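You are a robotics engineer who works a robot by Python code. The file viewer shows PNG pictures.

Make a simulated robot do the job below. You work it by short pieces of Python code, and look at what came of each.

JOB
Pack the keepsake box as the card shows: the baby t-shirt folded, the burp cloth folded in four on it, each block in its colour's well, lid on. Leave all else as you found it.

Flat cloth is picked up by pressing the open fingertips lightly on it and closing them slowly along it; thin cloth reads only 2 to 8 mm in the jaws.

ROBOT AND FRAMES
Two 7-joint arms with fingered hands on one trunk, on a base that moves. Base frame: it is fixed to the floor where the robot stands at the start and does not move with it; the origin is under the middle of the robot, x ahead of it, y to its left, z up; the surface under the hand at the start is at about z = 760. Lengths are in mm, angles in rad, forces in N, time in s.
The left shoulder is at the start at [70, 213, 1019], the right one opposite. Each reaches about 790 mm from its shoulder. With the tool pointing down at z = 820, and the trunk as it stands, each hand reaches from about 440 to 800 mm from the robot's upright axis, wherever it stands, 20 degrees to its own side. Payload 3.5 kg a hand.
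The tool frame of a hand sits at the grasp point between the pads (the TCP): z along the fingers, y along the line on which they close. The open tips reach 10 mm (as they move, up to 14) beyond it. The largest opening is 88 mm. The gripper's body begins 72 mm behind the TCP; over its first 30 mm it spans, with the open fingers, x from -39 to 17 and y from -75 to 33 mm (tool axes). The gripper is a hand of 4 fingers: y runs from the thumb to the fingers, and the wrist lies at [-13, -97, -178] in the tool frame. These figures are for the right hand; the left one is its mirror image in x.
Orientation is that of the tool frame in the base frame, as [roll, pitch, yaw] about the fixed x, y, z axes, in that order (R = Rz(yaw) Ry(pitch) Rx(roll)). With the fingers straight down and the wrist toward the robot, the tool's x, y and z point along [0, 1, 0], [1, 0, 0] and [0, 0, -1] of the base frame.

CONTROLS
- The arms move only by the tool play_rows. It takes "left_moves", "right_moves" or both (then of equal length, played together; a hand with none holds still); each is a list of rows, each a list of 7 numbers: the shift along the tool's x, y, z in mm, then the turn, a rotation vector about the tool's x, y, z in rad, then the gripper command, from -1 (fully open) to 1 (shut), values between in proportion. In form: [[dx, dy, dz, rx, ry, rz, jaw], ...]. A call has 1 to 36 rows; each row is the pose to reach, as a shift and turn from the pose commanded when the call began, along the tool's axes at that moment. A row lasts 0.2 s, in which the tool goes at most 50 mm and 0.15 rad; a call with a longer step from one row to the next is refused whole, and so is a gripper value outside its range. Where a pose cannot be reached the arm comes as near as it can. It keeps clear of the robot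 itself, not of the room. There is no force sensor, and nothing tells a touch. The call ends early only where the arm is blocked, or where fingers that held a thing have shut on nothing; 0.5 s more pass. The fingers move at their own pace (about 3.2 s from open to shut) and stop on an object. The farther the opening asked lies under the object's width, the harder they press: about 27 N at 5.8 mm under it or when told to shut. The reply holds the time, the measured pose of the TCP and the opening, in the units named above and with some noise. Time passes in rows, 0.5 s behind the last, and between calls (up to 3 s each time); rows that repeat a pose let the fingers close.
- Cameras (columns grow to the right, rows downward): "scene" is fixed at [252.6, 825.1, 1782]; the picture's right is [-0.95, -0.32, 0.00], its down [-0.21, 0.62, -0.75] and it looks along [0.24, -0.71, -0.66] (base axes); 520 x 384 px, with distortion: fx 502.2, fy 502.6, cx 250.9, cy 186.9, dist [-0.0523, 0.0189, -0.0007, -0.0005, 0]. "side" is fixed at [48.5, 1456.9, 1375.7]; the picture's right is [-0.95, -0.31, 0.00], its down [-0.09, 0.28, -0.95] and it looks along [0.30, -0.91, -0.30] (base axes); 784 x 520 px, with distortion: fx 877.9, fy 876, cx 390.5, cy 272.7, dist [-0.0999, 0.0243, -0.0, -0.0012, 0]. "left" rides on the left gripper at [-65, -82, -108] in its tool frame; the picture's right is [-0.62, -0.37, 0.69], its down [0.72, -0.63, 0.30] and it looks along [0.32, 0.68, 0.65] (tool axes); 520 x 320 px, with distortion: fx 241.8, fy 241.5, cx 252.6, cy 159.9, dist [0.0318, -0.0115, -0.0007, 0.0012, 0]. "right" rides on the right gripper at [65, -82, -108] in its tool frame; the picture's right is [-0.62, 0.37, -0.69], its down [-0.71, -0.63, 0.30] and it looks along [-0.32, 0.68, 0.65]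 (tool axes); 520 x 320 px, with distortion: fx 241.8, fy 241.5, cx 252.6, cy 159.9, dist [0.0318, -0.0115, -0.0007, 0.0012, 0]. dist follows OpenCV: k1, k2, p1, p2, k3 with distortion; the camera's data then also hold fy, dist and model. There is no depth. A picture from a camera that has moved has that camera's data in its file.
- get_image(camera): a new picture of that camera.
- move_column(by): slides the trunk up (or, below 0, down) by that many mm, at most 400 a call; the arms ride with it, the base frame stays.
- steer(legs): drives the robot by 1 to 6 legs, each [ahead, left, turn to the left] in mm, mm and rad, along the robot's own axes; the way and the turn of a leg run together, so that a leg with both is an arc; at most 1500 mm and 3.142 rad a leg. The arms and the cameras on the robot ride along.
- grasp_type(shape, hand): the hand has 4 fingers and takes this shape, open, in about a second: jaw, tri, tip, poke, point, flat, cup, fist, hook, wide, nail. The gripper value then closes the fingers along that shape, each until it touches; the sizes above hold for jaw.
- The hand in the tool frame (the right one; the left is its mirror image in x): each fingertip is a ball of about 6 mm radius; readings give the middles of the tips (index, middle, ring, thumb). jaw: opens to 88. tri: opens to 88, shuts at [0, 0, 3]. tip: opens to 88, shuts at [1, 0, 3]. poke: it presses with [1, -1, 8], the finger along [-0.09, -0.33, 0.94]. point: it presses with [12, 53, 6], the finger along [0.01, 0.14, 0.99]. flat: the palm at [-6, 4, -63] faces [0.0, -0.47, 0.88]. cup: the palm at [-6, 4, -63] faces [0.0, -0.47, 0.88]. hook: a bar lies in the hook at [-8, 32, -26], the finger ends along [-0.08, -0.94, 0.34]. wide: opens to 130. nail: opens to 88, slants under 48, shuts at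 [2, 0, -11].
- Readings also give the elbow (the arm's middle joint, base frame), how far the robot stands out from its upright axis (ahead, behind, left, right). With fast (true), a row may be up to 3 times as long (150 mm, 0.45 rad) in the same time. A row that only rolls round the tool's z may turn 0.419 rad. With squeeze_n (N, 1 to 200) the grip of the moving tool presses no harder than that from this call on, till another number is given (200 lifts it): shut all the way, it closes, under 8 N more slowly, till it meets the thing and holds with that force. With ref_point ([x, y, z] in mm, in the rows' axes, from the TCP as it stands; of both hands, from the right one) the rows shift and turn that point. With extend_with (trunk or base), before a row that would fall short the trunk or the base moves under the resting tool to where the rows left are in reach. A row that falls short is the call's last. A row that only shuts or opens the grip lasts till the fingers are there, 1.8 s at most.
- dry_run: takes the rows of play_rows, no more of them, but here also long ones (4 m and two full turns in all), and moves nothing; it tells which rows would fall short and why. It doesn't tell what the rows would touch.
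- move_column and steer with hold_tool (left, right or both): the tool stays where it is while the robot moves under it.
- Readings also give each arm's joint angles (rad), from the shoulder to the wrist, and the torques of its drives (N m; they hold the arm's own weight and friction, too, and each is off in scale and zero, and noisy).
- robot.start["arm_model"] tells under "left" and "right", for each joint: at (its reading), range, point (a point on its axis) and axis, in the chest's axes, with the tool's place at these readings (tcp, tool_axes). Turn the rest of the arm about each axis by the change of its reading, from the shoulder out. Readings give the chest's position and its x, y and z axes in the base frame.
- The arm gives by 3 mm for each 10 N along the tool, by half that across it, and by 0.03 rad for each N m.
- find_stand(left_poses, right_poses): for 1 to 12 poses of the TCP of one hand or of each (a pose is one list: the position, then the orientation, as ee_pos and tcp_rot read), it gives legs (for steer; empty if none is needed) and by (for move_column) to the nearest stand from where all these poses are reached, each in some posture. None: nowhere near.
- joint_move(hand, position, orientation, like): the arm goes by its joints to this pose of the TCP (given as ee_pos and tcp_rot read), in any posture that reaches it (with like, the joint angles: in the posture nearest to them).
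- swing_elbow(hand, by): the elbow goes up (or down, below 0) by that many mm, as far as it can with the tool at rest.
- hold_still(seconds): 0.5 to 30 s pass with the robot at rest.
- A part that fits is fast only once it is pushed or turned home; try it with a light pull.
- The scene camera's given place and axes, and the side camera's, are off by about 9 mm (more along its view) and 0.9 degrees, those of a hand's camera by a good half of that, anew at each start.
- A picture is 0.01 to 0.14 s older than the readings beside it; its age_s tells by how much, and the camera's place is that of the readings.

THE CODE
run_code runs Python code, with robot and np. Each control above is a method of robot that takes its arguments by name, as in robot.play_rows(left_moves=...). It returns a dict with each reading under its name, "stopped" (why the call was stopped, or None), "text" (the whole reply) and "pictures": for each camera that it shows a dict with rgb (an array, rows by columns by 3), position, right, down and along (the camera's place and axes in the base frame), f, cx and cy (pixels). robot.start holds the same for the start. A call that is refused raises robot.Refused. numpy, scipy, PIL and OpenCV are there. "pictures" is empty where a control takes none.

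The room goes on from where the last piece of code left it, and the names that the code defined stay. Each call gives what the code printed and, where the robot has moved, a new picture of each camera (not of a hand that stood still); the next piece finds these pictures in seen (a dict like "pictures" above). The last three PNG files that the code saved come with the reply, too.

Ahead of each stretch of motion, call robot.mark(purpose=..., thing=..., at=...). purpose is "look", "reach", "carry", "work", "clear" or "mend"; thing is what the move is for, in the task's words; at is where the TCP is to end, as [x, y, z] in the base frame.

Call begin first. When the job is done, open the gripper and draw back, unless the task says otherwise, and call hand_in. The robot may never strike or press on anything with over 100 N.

Request:
begin()

```text
The code runs in /workdir/runs/start0.
t: 0.0
left_ee_pos: [531.5, 185.6, 996.8]
left_tcp_rot: [-3.135, -0.007, 1.572]
left_finger_gap: 87.6
left_shape: jaw
left_fingertips: [[-4.8, 49.2, 2.1], [9.0, 49.9, 2.9], [22.9, 50.3, 0.1], [0.6, -50.1, 1.3]]
left_joint angles: [2.655, 0.515, 0.791, 1.808, 0.962, -0.25, -0.356]
left_joint torques: [10.99, -3.3, 4.37, -3.66, -0.47, 0.37, 0.03]
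left_elbow: [213.0, 339.7, 1245.0]
right_ee_pos: [477.5, -294.4, 996.8]
right_tcp_rot: [-3.135, 0.005, 1.571]
right_finger_gap: 87.6
right_shape: jaw
right_fingertips: [[5.1, 49.6, 2.3], [-8.8, 50.6, 2.3], [-22.8, 50.2, -0.1], [0.3, -50.6, 1.0]]
right_joint angles: [2.723, 0.958, 0.909, 1.955, 1.255, -0.175, -0.646]
right_joint torques: [9.39, -5.83, 5.45, -2.88, -0.6, 0.37, 0.0]
right_elbow: [162.9, -441.1, 1182.9]
trunk travel left (down, up): [-582.0, 258.0]
robot x, y, heading: [0.0, -1.0, -0.004]
stands out: [590.0, 260.0, 420.0, 520.0]
chest position: [2.8, -0.6, 1018.6]
chest axes: [[1.0, 0.0, -0.0027], [0.0, 1.0, 0.0006], [0.0027, -0.0006, 1.0]]
at 0 s; pictures: scene, right, left, side
```

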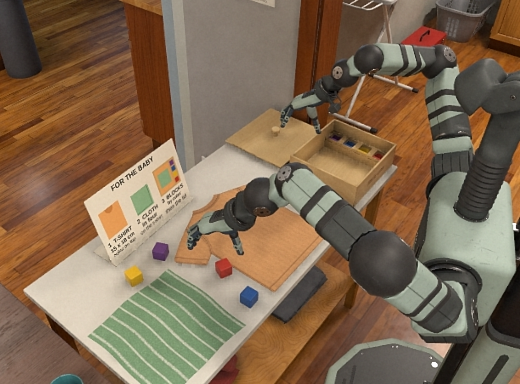

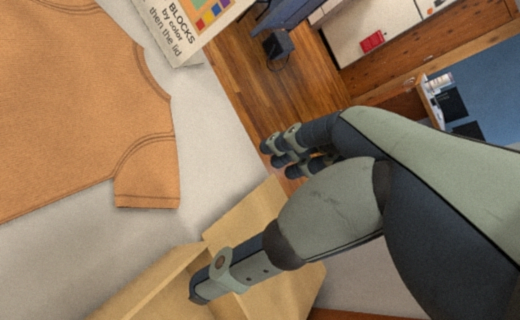

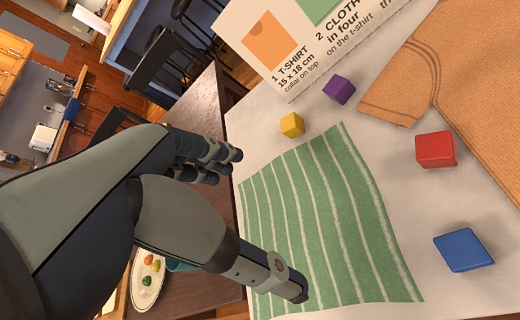

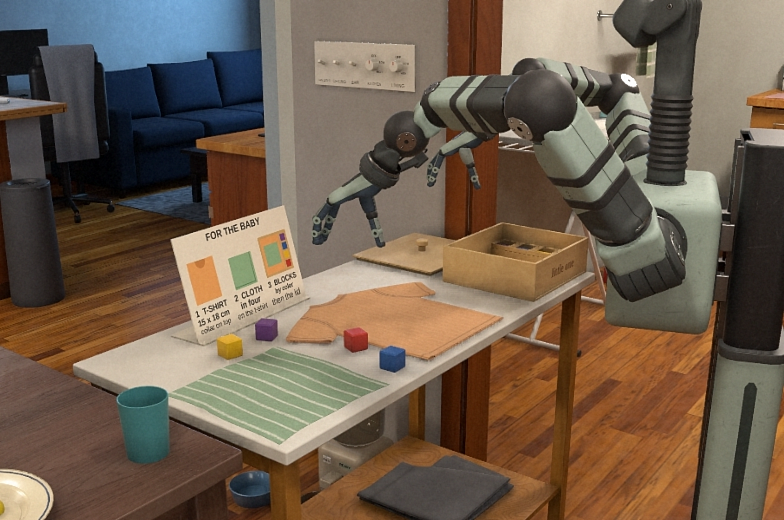

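```python
import numpy as np, cv2, json
from PIL import Image
S=robot.start
print(S.keys())
P=S['pictures']
for k,v in P.items():
    print(k,{a:(b if a!='rgb' else b.shape) for a,b in v.items()})
print(json.dumps(S['arm_model'],default=str)[:3000])
def crop(img,box,s,name):
    x0,y0,x1,y1=box
    c=cv2.resize(np.ascontiguousarray(img[y0:y1,x0:x1]),None,fx=s,fy=s,interpolation=cv2.INTER_CUBIC)
    Image.fromarray(c).save(name)
crop(P['side']['rgb'],(160,195,330,355),6,'a.png')
crop(P['scene']['rgb'],(210,90,410,230),6,'b.png')
crop(P['side']['rgb'],(340,200,600,320),5,'c.png')
```

```text
dict_keys(['stopped', 'text', 't', 'left_ee_pos', 'left_tcp_rot', 'left_finger_gap', 'left_shape', 'left_fingertips', 'left_joint angles', 'left_joint torques', 'left_elbow', 'right_ee_pos', 'right_tcp_rot', 'right_finger_gap', 'right_shape', 'right_fingertips', 'right_joint angles', 'right_joint torques', 'right_elbow', 'trunk travel left (down, up)', 'robot x, y, heading', 'stands out', 'chest position', 'chest axes', 'pictures', 'arm_model'])
scene {'position': array([ 252.6,  825.1, 1782. ]), 'right': array([-0.9461, -0.324 ,  0.    ]), 'down': array([-0.2141,  0.625 , -0.7507]), 'along': array([ 0.2432, -0.7102, -0.6606]), 'f': 502.2, 'cx': 250.9, 'cy': 186.9, 'fy': 502.6, 'dist': array([-0.0523,  0.0189, -0.0007, -0.0005,  0.    ]), 'model': 'radial', 'age_s': 0.028, 'rgb': (384, 520, 3)}
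right {'position': array([ 395.8, -228.1, 1104.5]), 'right': array([ 0.3723, -0.6171,  0.6932]), 'down': array([-0.6323, -0.7154, -0.2972]), 'along': array([ 0.6793, -0.3276, -0.6566]), 'f': 241.8, 'cx': 252.6, 'cy': 159.9, 'fy': 241.5, 'dist': array([ 0.0318, -0.0115, -0.0007,  0.0012,  0.    ]), 'model': 'radial', 'age_s': 0.034, 'rgb': (320, 520, 3)}
left {'position': array([ 449.7,  120. , 1105.3]), 'right': array([-0.3734, -0.6143, -0.6952]), 'down': array([-0.6326,  0.7168, -0.2935]), 'along': array([ 0.6786,  0.3301, -0.6562]), 'f': 241.8, 'cx': 252.6, 'cy': 159.9, 'fy': 241.5, 'dist': array([ 0.0318, -0.0115, -0.0007,  0.0012,  0.    ]), 'model': 'radial', 'age_s': 0.02, 'rgb': (320, 520, 3)}
side {'position': array([  48.5, 1456.9, 1375.7]), 'right': array([-0.9504, -0.3111,  0.    ]), 'down': array([-0.0928,  0.2834, -0.9545]), 'along': array([ 0.2969, -0.9071, -0.2982]), 'f': 877.9, 'cx': 390.5, 'cy': 272.7, 'fy': 876.0, 'dist': array([-0.0999,  0.0243, -0.    , -0.0012,  0.    ]), 'model': 'radial', 'age_s': 0.044, 'rgb': (520, 784, 3)}
{"left": {"at": [2.65499, 0.514, 0.79098, 1.80746, 0.96115, -0.24976, -0.35552], "range": [[-1.15192, 2.96706], [-0.40143, 2.56563], [-2.56563, 2.56563], [0.03491, 2.51327], [-1.46608, 1.46608], [-2.00713, 2.00713], [-3.00197, 3.00197]], "point": [[67.3, 146.0, 0.3], [67.3, 213.5, 0.2], [103.2, 257.0, 68.4], [209.6, 340.8, 227.1], [374.4, 191.5, 204.8], [429.8, 198.0, 158.9], [462.8, 198.3, 114.9]], "axis": [[0.0, -1.0, 0.0006], [-0.8851, 0.0003, 0.4653], [-0.4052, -0.4921, -0.7705], [0.4685, 0.6119, -0.6372], [0.578, 0.3332, 0.7449], [0.2795, -0.9385, 0.2029], [-0.6, -0.0057, 0.8]], "slides": [false, false, false, false, false, false, false], "tcp": [526.3, 186.7, -19.2], "tool_axes": [[-0.0011, 1.0, 0.0063], [1.0, 0.0011, -0.0023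], [-0.0023, 0.0063, -1.0]]}, "right": {"at": [2.72202, 0.95888, 0.91001, 1.95407, 1.25437, -0.17523, -0.6463], "range": [[-1.15192, 2.96706], [-0.40143, 2.56563], [-2.56563, 2.56563], [0.03491, 2.51327], [-1.46608, 1.46608], [-2.00713, 2.00713], [-3.00197, 3.00197]], "point": [[67.3, -144.8, 0.4], [67.3, -212.3, 0.5], [87.9, -284.8, 47.0], [159.7, -440.7, 165.5], [324.7, -296.6, 210.0], [375.6, -304.6, 159.2], [408.6, -304.8, 115.3]], "axis": [[0.0, -1.0, 0.0006], [0.9143, -0.0002, -0.4049], [0.2326, -0.8182, 0.5257], [-0.5184, 0.353, 0.7789], [-0.5235, 0.5892, -0.6155], [-0.4813, -0.8005, -0.357], [0.601, -0.005, -0.7992]], "slides": [false, false, false, false, false, false, false], "tcp": [472.3, -293.1, -18.8], "tool_axes": [[0.0, 1.0, -0.0062], [1.0, 0.0, -0.001], [-0.001, -0.0062, -1.0]]}}
at 0 s; pictures: a.png, b.png, c.png
```

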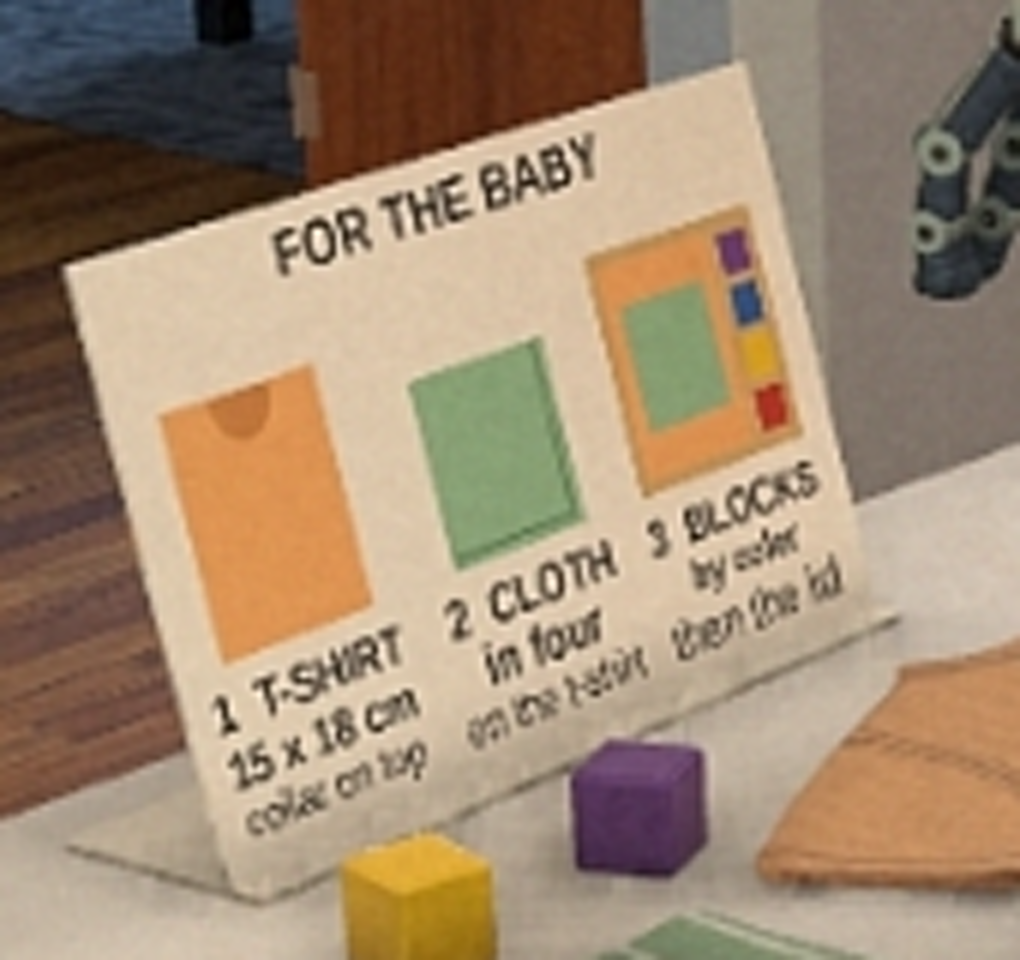

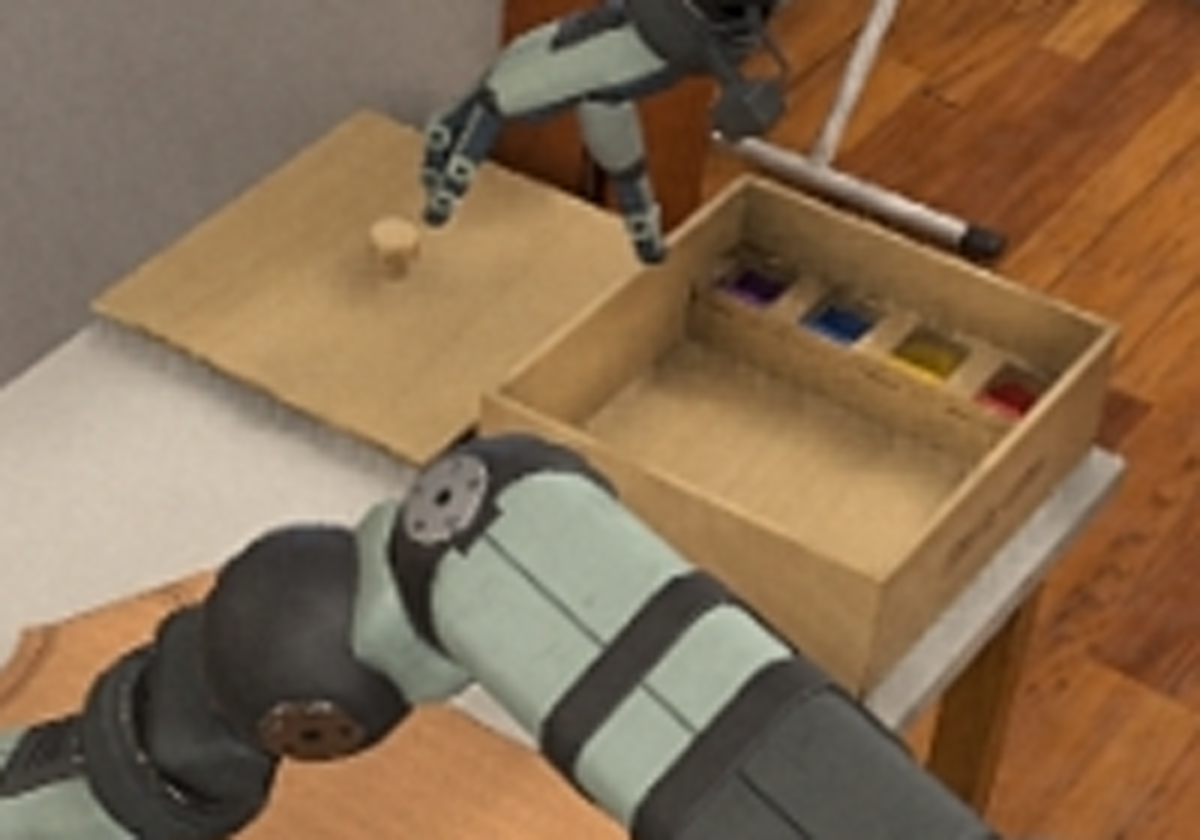

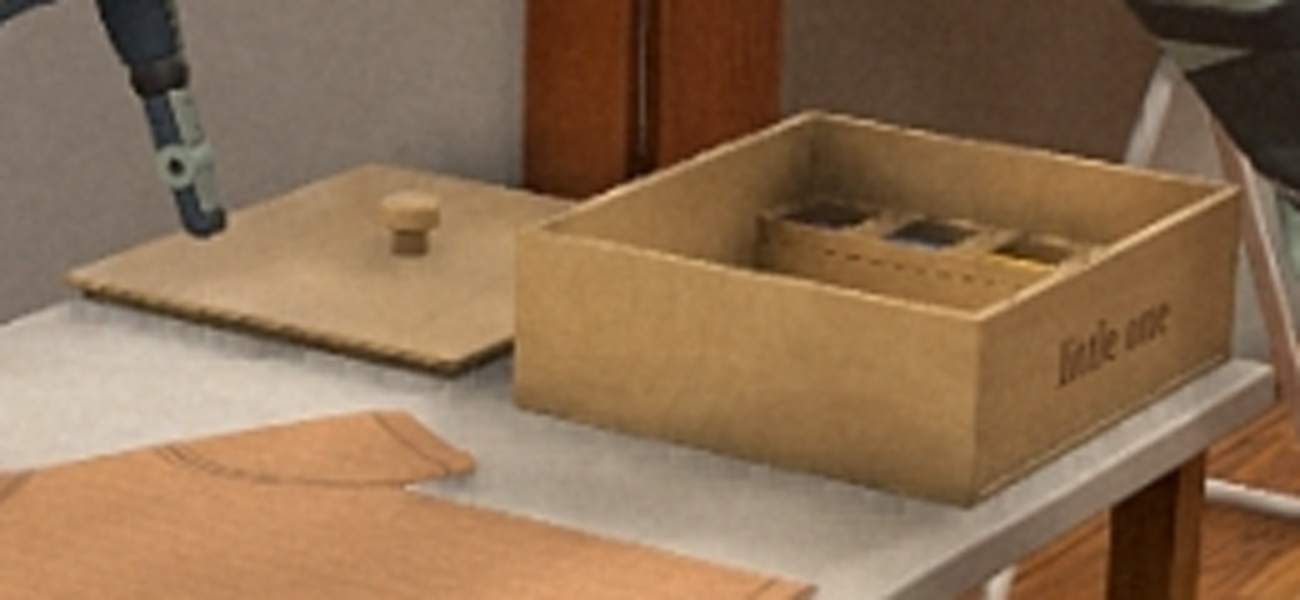

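```python
from scipy.spatial.transform import Rotation as Rot
def camRT(c):
    R=np.array([c['right'],c['down'],c['along']],float)
    u,s,vt=np.linalg.svd(R); R=u@vt
    return R,np.array(c['position'],float)
def Kof(c): return np.array([[c['f'],0,c['cx']],[0,c['fy'],c['cy']],[0,0,1.]])
def proj(c,X):
    X=np.asarray(X,float); sh=X.shape[:-1]
    R,p=camRT(c); Y=(X.reshape(-1,3)-p)@R.T
    z=np.where(Y[:,2]>1,Y[:,2],np.nan)
    x=Y[:,0]/z;y=Y[:,1]/z
    k1,k2,p1,p2,k3=c['dist']; r2=x*x+y*y
    r2=np.where(r2<2.2,r2,np.nan)
    f=1+k1*r2+k2*r2*r2+k3*r2**3
    xd=x*f+2*p1*x*y+p2*(r2+2*x*x); yd=y*f+p1*(r2+2*y*y)+2*p2*x*y
    return np.stack([c['f']*xd+c['cx'],c['fy']*yd+c['cy']],-1).reshape(sh+(2,))
def ray(c,uv):
    R,p=camRT(c)
    n=cv2.undistortPointsIter(np.array([[uv]],float),Kof(c),np.array(c['dist'],float),None,None,(3,50,1e-9))[0,0]
    d=R.T@np.array([n[0],n[1],1]); return p,d/np.linalg.norm(d)
def onz(c,uv,z):
    p,d=ray(c,uv); return p+d*(z-p[2])/d[2]
def tri(obs):
    A=np.zeros((3,3));b=np.zeros(3);rs=[]
    for c,uv in obs:
        p,d=ray(c,uv);M=np.eye(3)-np.outer(d,d);A+=M;b+=M@p;rs.append((p,M))
    X=np.linalg.solve(A,b)
    return X,[np.linalg.norm(M@(X-p)) for p,M in rs]
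def avg(cam,n=8):
    ims=[robot.get_image(camera=cam)['pictures'][cam] for i in range(n)]
    c=dict(ims[-1]); c['rgb']=np.mean([i['rgb'].astype(float) for i in ims],0).round().astype(np.uint8)
    for k in ['position','right','down','along']: c[k]=np.mean([i[k] for i in ims],0)
    return c
def ortho(c,z,xr=(250,900),yr=(-650,750),s=1.0,grid=50,name=None,lab=True):
    # up = +x, left = +y
    xs=np.arange(xr[1],xr[0],-1/s); ys=np.arange(yr[1],yr[0],-1/s)
    Y,X=np.meshgrid(ys,xs)
    uv=np.nan_to_num(proj(c,np.stack([X,Y,np.full_like(X,z)],-1)),nan=-99).astype(np.float32)
    im=cv2.remap(c['rgb'],uv[...,0],uv[...,1],cv2.INTER_CUBIC)
    if grid:
        ov=im.copy()
        for x in range(int(np.ceil(xr[0]/grid))*grid,int(xr[1]),grid):
            r=int(round((xr[1]-x)*s)); cv2.line(ov,(0,r),(im.shape[1],r),(0,255,255),1)
        for y in range(int(np.ceil(yr[0]/grid))*grid,int(yr[1]),grid):
            q=int(round((yr[1]-y)*s)); cv2.line(ov,(q,0),(q,im.shape[0]),(0,255,255),1)
        im=cv2.addWeighted(ov,0.3,im,0.7,0)
        for x in range(int(np.ceil(xr[0]/grid))*grid,int(xr[1]),grid):
            r=int(round((xr[1]-x)*s)); cv2.putText(im,str(x),(2,r-2),0,0.4,(255,0,0),1)
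        for y in range(int(np.ceil(yr[0]/grid))*grid,int(yr[1]),grid):
            q=int(round((yr[1]-y)*s)); cv2.putText(im,str(y),(q-12,12),0,0.4,(255,0,0),1)
    if name: Image.fromarray(im).save(name)
    return im
C0={k:avg(k,6) for k in ['scene','side','left','right']}
ortho(C0['scene'],760,name='a.png'); ortho(C0['side'],760,name='b.png')
a=ortho(C0['left'],760,grid=0);b=ortho(C0['right'],760,grid=0)
Image.fromarray(np.vstack([ortho(C0['left'],760),ortho(C0['right'],760)])).save('c.png')
print(robot.get_image(camera='scene')['text'])
```

```text
taken
at 0 s; pictures: a.png, b.png, c.png
```

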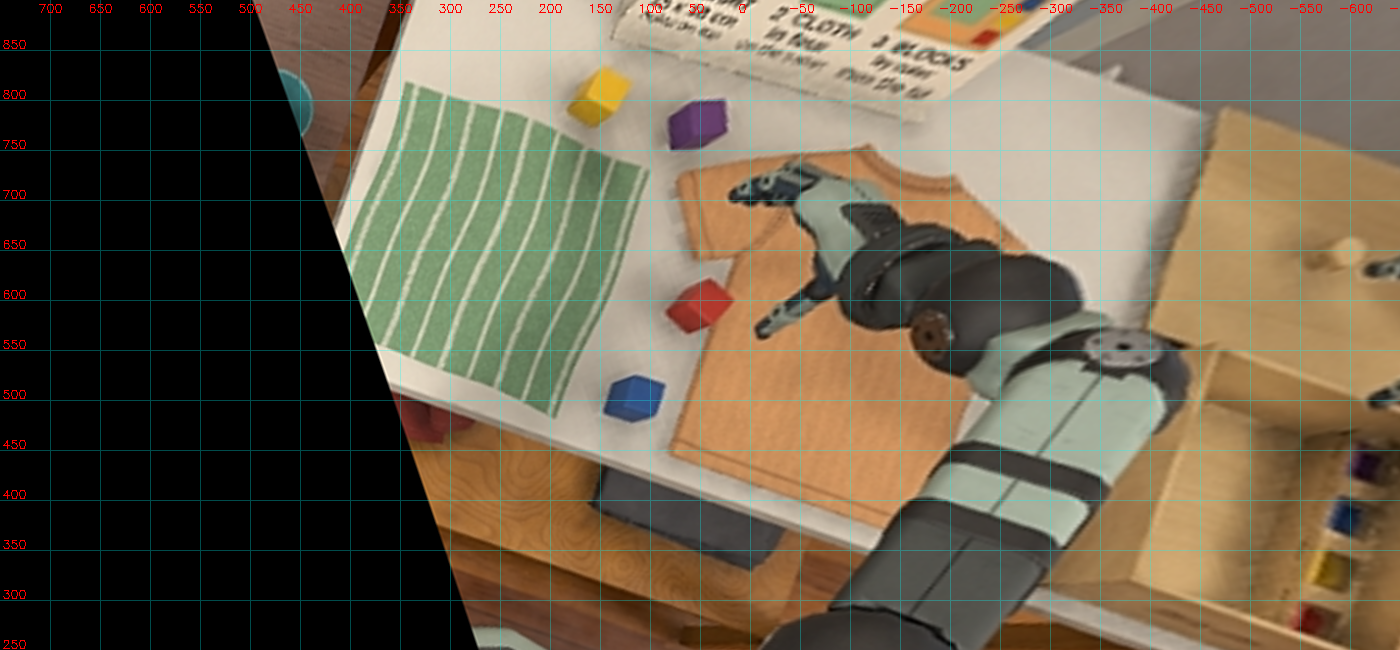

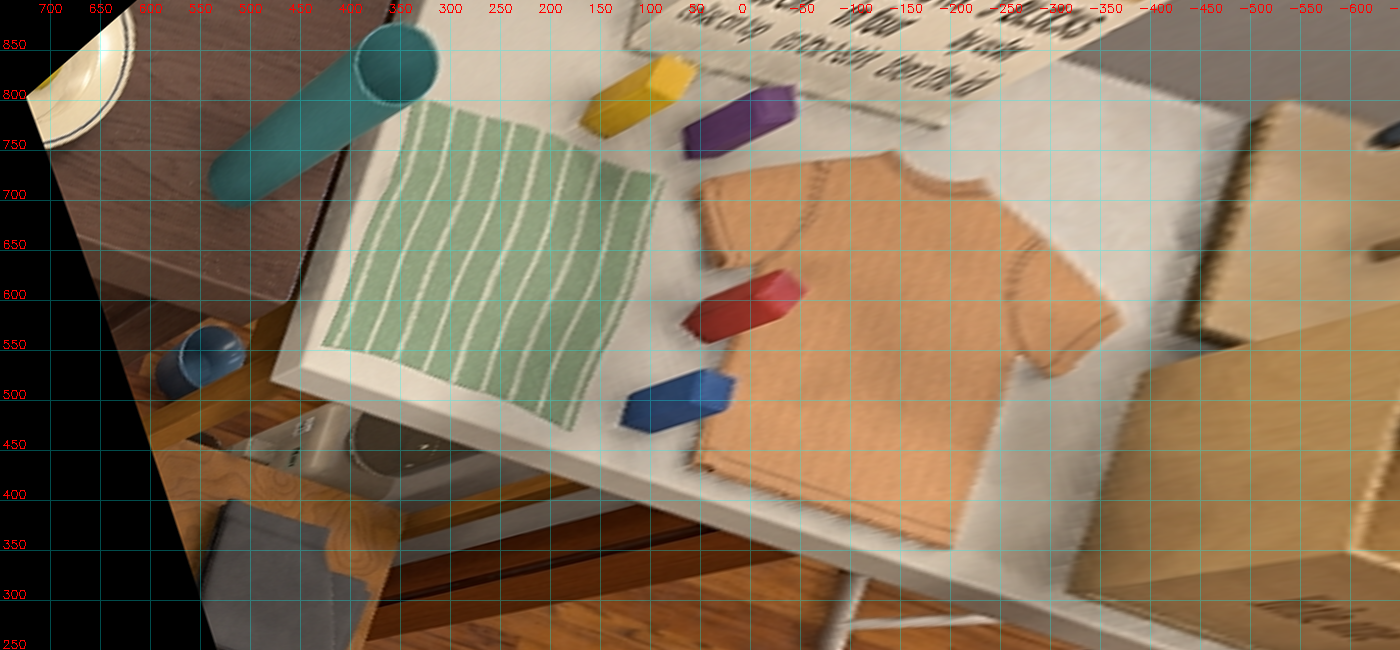

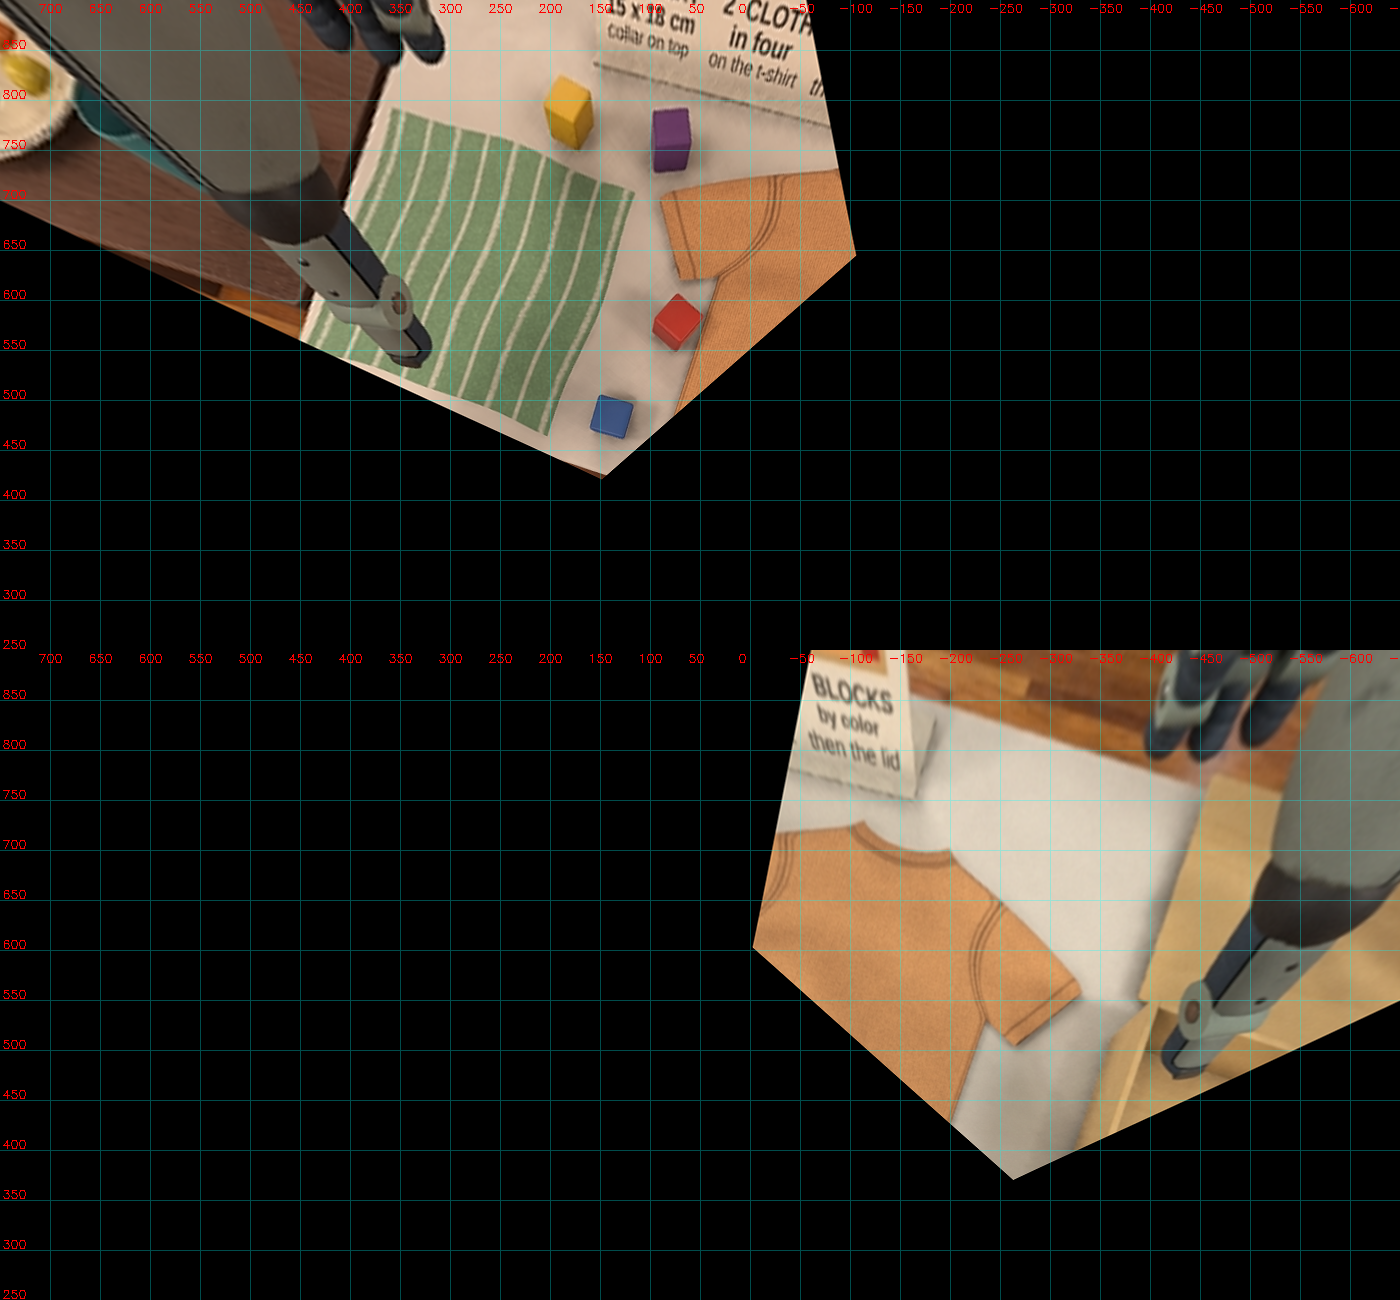

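```python
def TR(r,h): return np.array(r[h+'_ee_pos'],float),Rot.from_euler('xyz',r[h+'_tcp_rot']).as_matrix()
def tips(r,h):
    p,R=TR(r,h); return p+np.array(r[h+'_fingertips'])@R.T
def zoom(c,box,s,pts=None,name=None,step=10,cols=None):
    x0,y0,x1,y1=box
    M=np.array([[s,0,-x0*s],[0,s,-y0*s]],float)
    im=cv2.warpAffine(c['rgb'],M,(int((x1-x0)*s),int((y1-y0)*s)),flags=cv2.INTER_CUBIC)
    if step:
        for x in range(int(np.ceil(x0/step))*step,int(x1),step):
            q=int((x-x0)*s); cv2.line(im,(q,0),(q,6),(255,255,0),1); cv2.putText(im,str(x),(q-10,18),0,0.35,(255,255,0),1)
        for y in range(int(np.ceil(y0/step))*step,int(y1),step):
            q=int((y-y0)*s); cv2.line(im,(0,q),(6,q),(255,255,0),1); cv2.putText(im,str(y),(8,q+4),0,0.35,(255,255,0),1)
    if pts is not None:
        for i,uv in enumerate(proj(c,np.array(pts))):
            if np.isfinite(uv).all():
                cv2.circle(im,(int(round((uv[0]-x0)*s)),int(round((uv[1]-y0)*s))),3,(255,0,0),-1)
    if name: Image.fromarray(im).save(name)
    return im
T=np.vstack([tips(S,'left'),tips(S,'right')])
print(T); print(proj(C0['scene'],T)); print(proj(C0['side'],T))
Image.fromarray(np.hstack([zoom(C0['scene'],(180,205,255,270),8,T),zoom(C0['scene'],(265,85,340,150),8,T)])).save('a.png')
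Image.fromarray(np.hstack([zoom(C0['side'],(305,190,395,260),8,T),zoom(C0['side'],(415,135,495,205),8,T)])).save('b.png')
zoom(C0['scene'],(270,110,410,215),9,None,'c.png')
```

```text
[[ 580.69080777  180.87629386  994.3421491 ]
 [ 581.36890091  194.6824141   993.63417058]
 [ 581.77064414  208.56298622  996.52870336]
 [ 481.3918243   186.14645956  995.83454153]
 [ 527.08272205 -289.30309963  994.14758968]
 [ 528.08553133 -303.20275489  994.21049686]
 [ 527.70421123 -317.19064497  996.68305143]
 [ 426.89444763 -294.11364269  996.13211592]]
[[202.67127179 243.10152236]
 [199.81096539 247.89718893]
 [196.88490151 251.67819039]
 [246.28788089 256.1138892 ]
 [287.78556089 127.23293786]
 [288.79878797 124.43441685]
 [290.32846589 121.02778423]
 [323.96696239 132.56621095]]
[[323.67537277 243.90225424]
 [320.04812915 246.45312226]
 [316.44482081 246.91229197]
 [380.3610666  249.00295233]
 [432.60299576 189.43695183]
 [433.90273913 188.08771091]
 [435.839068   185.68132437]
 [479.86555421 191.23028128]]
at 0 s; pictures: a.png, b.png, c.png
```

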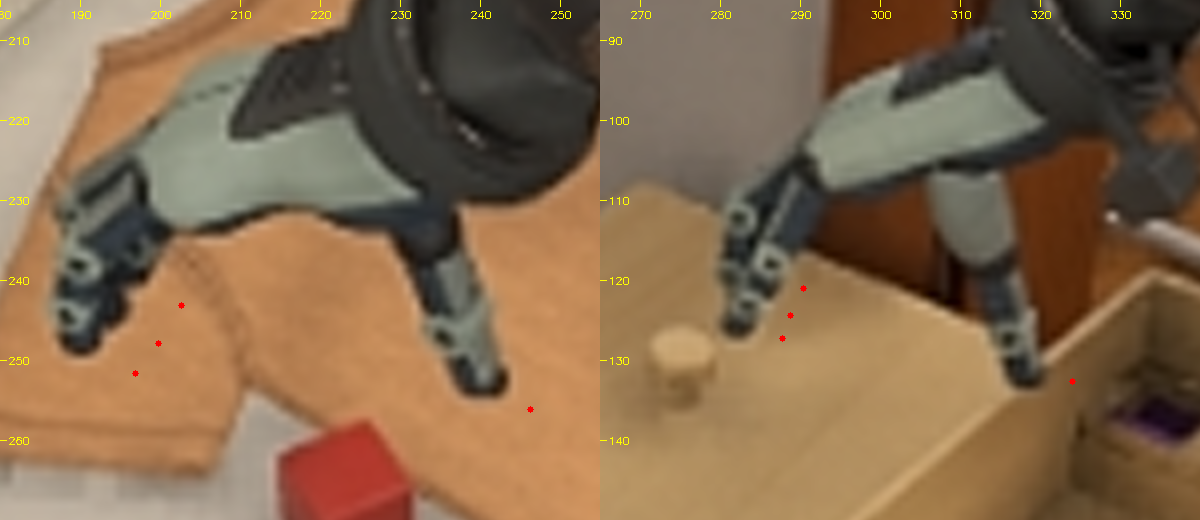

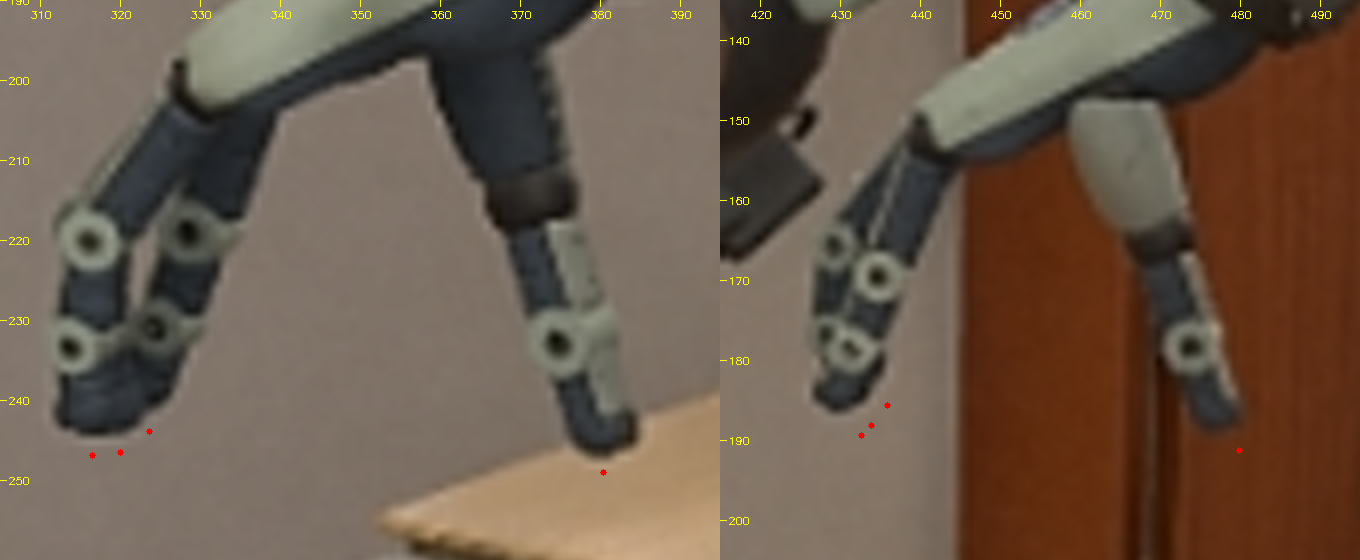

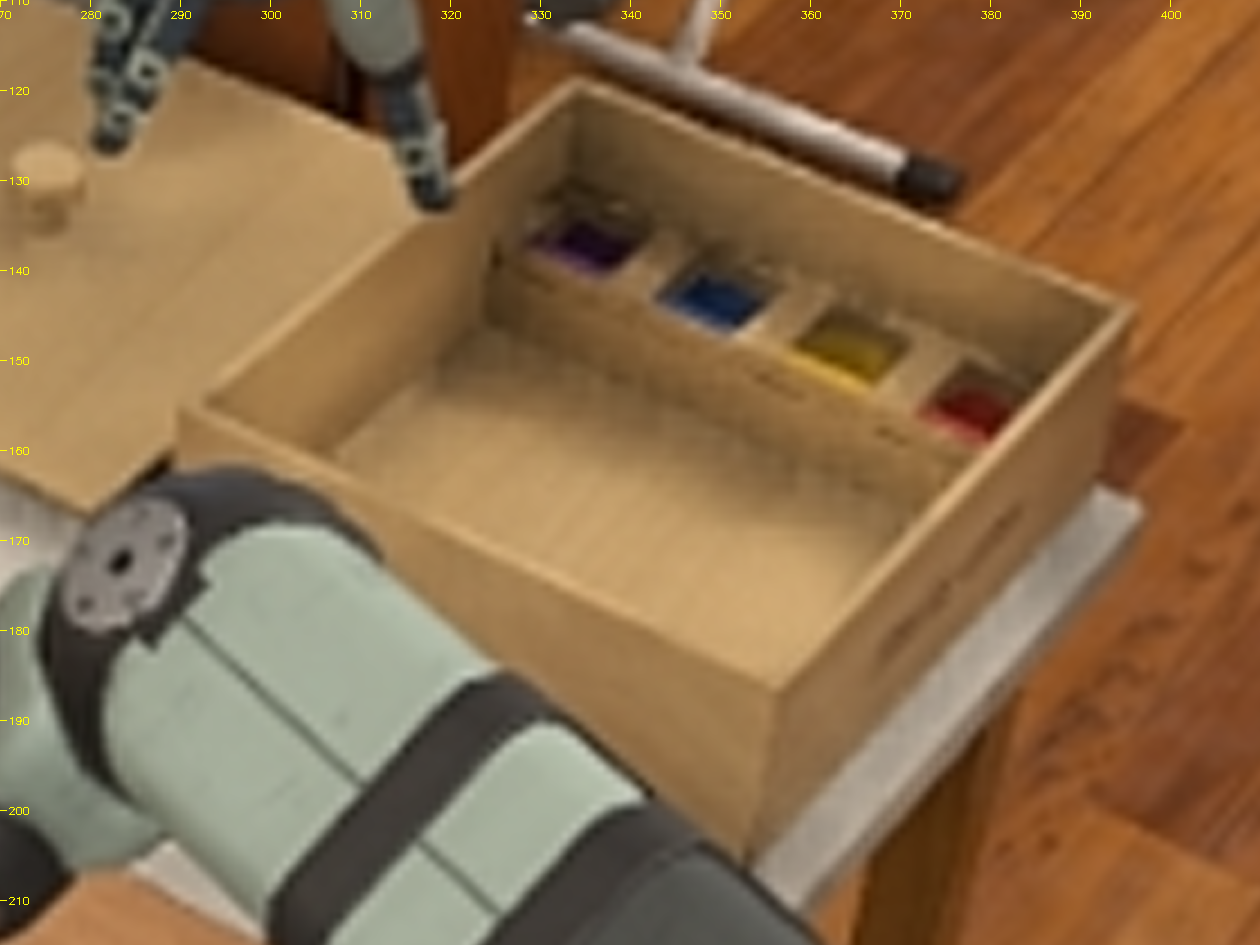

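```python
from scipy.optimize import least_squares
op={'scene':dict(A=(649,170),B=(556,418),C=(405,82),D=(678,177),E=(697,260),F=(870,145),G=(957,176),J=(671,451),K=(612,38),L=(924,121),AL=(735,258)),
'side':dict(A=(665,177),B=(572,432),D=(694,187),E=(716,267),F=(893,151),G=(988,180),H=(1125,321),I=(1055,378),AR=(1018,356),J=(696,465),HR=(953,548),K=(628,50),L=(945,127),CN=(322,345)),
'left':dict(A=(635,192),B=(546,436),C=(393,108),D=(660,198),E=(681,281),AL=(719,278),K=(594,64)),
'right':dict(F=(864,171),G=(953,199),H=(1082,342),I=(1015,396),AR=(985,372),L=(917,149))}
obs=[]
for k,d in op.items():
    for n,(q,r) in d.items(): obs.append((k,n,proj(C0[k],[900-r,750-q,760])))
# box/lid points (raw px)
obs+=[('scene','bFL',(289.6,155.3)),('scene','bFR',(334.3,118.4)),('scene','bNR',(396.2,143.8)),('scene','bNL',(356.5,186.7)),
('side','bFL',(340+518/5-.4,200+231/5-.4)),('side','bFR',(340+812/5-.4,200+111/5-.4)),('side','bNR',(340+1241/5-.4,200+187/5-.4)),('side','bNL',(340+980/5-.4,200+320/5-.4)),
('scene','knob',(275.2,128.7)),('side','knob',(340+411/5-.4,200+201/5-.4)),
('scene','lFL',(210+92/6-.4,90+305/6-.4)),('side','lFL',(340+62/5-.4,200+277/5-.4)),
('scene','lFR',(210+365/6-.4,90+108/6-.4)),('side','lFR',(340+365/5-.4,200+163/5-.4)),
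('scene','tNR',(397,166.5)),('side','tNR',(340+1273/5-.4,200+368/5-.4))]
known=[('scene',T[3],(240.3,252.0)),('scene',T[2],(190,246.8)),('scene',T[7],(318.2,131.3)),('scene',T[4],(282.2,125)),
('side',T[3],(380.5,243.5)),('side',T[2],(315.3,240.6)),('side',T[7],(477,185.8)),('side',T[4],(429.3,183.7))]
def adj(c,d):
    R,p=camRT(c); R2=Rot.from_rotvec(d[3:]).as_matrix()@R
    o=dict(c); o['position']=p+R.T@d[:3]; o['right'],o['down'],o['along']=R2; return o
cams=['scene','side','left','right']
names=sorted({n for _,n,_ in obs})
flat=[n for n in names if n[0].isupper()]
X0=[]
for n in names:
    o=[(C0[k],uv) for k,m,uv in obs if m==n]
    X0.append(onz(*o[0],760) if n in flat else tri(o)[0])
def res(v):
    D=v[:24].reshape(4,6); zt=v[24]; X=v[25:].reshape(-1,3)
    cs={k:adj(C0[k],D[i]) for i,k in enumerate(cams)}; r=[]
    for k,n,uv in obs: r+=list((proj(cs[k],X[names.index(n)])-uv)/0.8)
    for k,p,uv in known: r+=list((proj(cs[k],p)-uv)/1.3)
    for i,k in enumerate(cams):
        f=1 if i<2 else 0.55
        r+=list(D[i,:3]/(np.array([5,5,8])*f))+list(D[i,3:]/(0.009*f))
    for n in flat: r.append((X[names.index(n),2]-zt-(0 if n in 'KL' else 1))/1.5)
    zb=[X[names.index(n),2] for n in ['bFL','bFR','bNR','bNL']]
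    r+=list((np.array(zb)-np.mean(zb))/0.5)
    r.append((X[names.index('tNR'),2]-zt)/1)
    r.append((zt-760)/6)
    return np.array(r)
sol=least_squares(res,np.r_[np.zeros(24),760,np.ravel(X0)],x_scale='jac',loss='soft_l1')
D0=dict(zip(cams,sol.x[:24].reshape(4,6)));zt=sol.x[24];PT=dict(zip(names,sol.x[25:].reshape(-1,3)))
np.set_printoptions(precision=3,suppress=True,linewidth=150)
print(D0,zt,sol.cost); 
for n in names: print(n,PT[n].round(1))
print(np.abs(sol.fun).max())
C1={k:adj(C0[k],D0[k]) for k in cams}
for a,b in [('bFL','bFR'),('bFR','bNR'),('bNR','bNL'),('bNL','bFL'),('J','HR'),('A','B'),('A','C'),('lFL','lFR'),('D','H')]:
    d=PT[b]-PT[a]; print(a,b,np.linalg.norm(d).round(1),np.degrees(np.arctan2(d[1],d[0])).round(1))
```

```text
{'scene': array([ 2.43 ,  2.24 , -5.409,  0.005, -0.01 ,  0.015]), 'side': array([-7.569,  0.225, -3.452,  0.006, -0.007, -0.001]), 'left': array([ 1.594, -2.143, -7.196, -0.002, -0.003,  0.   ]), 'right': array([-0.102, -1.59 , -0.792, -0.003,  0.001,  0.   ])} 759.5711341903828 14.422300034592654
A [707.2 108.9 759.8]
AL [619.1  23.8 760.7]
AR [ 529.1 -232.8  760.3]
B [459.7 199.1 760. ]
C [791.5 353.  760.3]
CN [546.7 445.9 760.6]
D [698.6  82.9 761. ]
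E [616.8  62.1 760.6]
F [ 731.  -110.7  760.3]
G [ 701.4 -200.2  760.7]
H [ 559.5 -329.8  761. ]
HR [ 340.6 -168.3  760.6]
I [ 505.1 -262.9  761.1]
J [425.1  82.7 760.8]
K [833.6 148.8 760.8]
L [ 754.7 -163.7  759.3]
bFL [ 513.6 -355.   842. ]
bFR [ 428.3 -602.9  842.1]
bNL [ 296.2 -282.3  842.1]
bNR [ 213.  -530.4  842.1]
knob [ 612.4 -533.1  799.6]
lFL [ 762.6 -446.4  771.5]
lFR [ 681.4 -693.5  772.1]
tNR [ 192.1 -523.3  759.4]
1.6526377264802146
bFL bFR 262.2 -109.0
bFR bNR 227.2 161.4
bNR bNL 261.6 71.4
bNL bFL 229.2 -18.5
J HR 264.9 -108.6
A B 263.4 160.0
A C 258.2 71.0
lFL lFR 260.1 -108.2
D H 435.5 -108.6
at 0 s; pictures: none, as the robot has not moved
```

```python
TH=np.radians(-18.6)
RT=Rot.from_euler('z',TH).as_matrix()
def W(p): return np.asarray(p,float)@RT.T   # table->base
def U(p): return np.asarray(p,float)@RT     # base->table
def ortho(c,z,ur=(350,920),vr=(-520,650),s=1.2,grid=50,name=None,pts=None):
    xs=ur[1]-np.arange(int((ur[1]-ur[0])*s))/s; ys=vr[1]-np.arange(int((vr[1]-vr[0])*s))/s
    Y,X=np.meshgrid(ys,xs)
    uv=np.nan_to_num(proj(c,W(np.stack([X,Y,np.full_like(X,z)],-1))),nan=-99).astype(np.float32)
    im=cv2.remap(c['rgb'],uv[...,0],uv[...,1],cv2.INTER_CUBIC)
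    if grid:
        ov=im.copy()
        gx=range(int(np.ceil(ur[0]/grid))*grid,int(ur[1]),grid); gy=range(int(np.ceil(vr[0]/grid))*grid,int(vr[1]),grid)
        for x in gx: r=int(round((ur[1]-x)*s)); cv2.line(ov,(0,r),(im.shape[1],r),(0,255,255),1)
        for y in gy: q=int(round((vr[1]-y)*s)); cv2.line(ov,(q,0),(q,im.shape[0]),(0,255,255),1)
        im=cv2.addWeighted(ov,0.3,im,0.7,0)
        for x in gx: r=int(round((ur[1]-x)*s)); cv2.putText(im,str(x),(2,r-2),0,0.4,(255,0,0),1)
        for y in gy: q=int(round((vr[1]-y)*s)); cv2.putText(im,str(y),(q-12,12),0,0.4,(255,0,0),1)
    if pts is not None:
        for p in pts: cv2.circle(im,(int(round((vr[1]-p[1])*s)),int(round((ur[1]-p[0])*s))),3,(255,0,255),-1)
    if name: Image.fromarray(im).save(name)
    return im
for n in names: print(n,U(PT[n]).round(1))
Image.fromarray(np.vstack([ortho(C1['scene'],761),ortho(C1['side'],761)])).save('a.png')
a=ortho(C1['left'],761);b=ortho(C1['right'],761); a[:,720:]=b[:,720:]
Image.fromarray(a).save('b.png')
zoom(C1['side'],(470,215,595,275),11,None,'c.png')
```

```text
A [635.5 328.8 759.8]
AL [579.1 220.  760.7]
AR [575.7 -51.9 760.3]
B [372.2 335.3 760. ]
C [637.5 587.  760.3]
CN [376.  597.  760.6]
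D [635.7 301.4 761. ]
E [564.8 255.5 760.6]
F [728.1 128.2 760.3]
G [728.6  34.  760.7]
H [ 635.5 -134.1  761. ]
HR [376.5 -50.9 760.6]
I [562.5 -88.  761.1]
J [376.5 214.  760.8]
K [742.6 407.  760.8]
L [767.5  85.6 759.3]
bFL [ 600.  -172.6  842. ]
bFR [ 598.2 -434.8  842.1]
bNL [ 370.8 -173.1  842.1]
bNR [ 371.  -434.8  842.1]
knob [ 750.4 -309.9  799.6]
lFL [ 865.1 -179.9  771.5]
lFR [ 867.  -439.9  772.1]
tNR [ 349.  -434.7  759.4]
at 0 s; pictures: a.png, b.png, c.png
```

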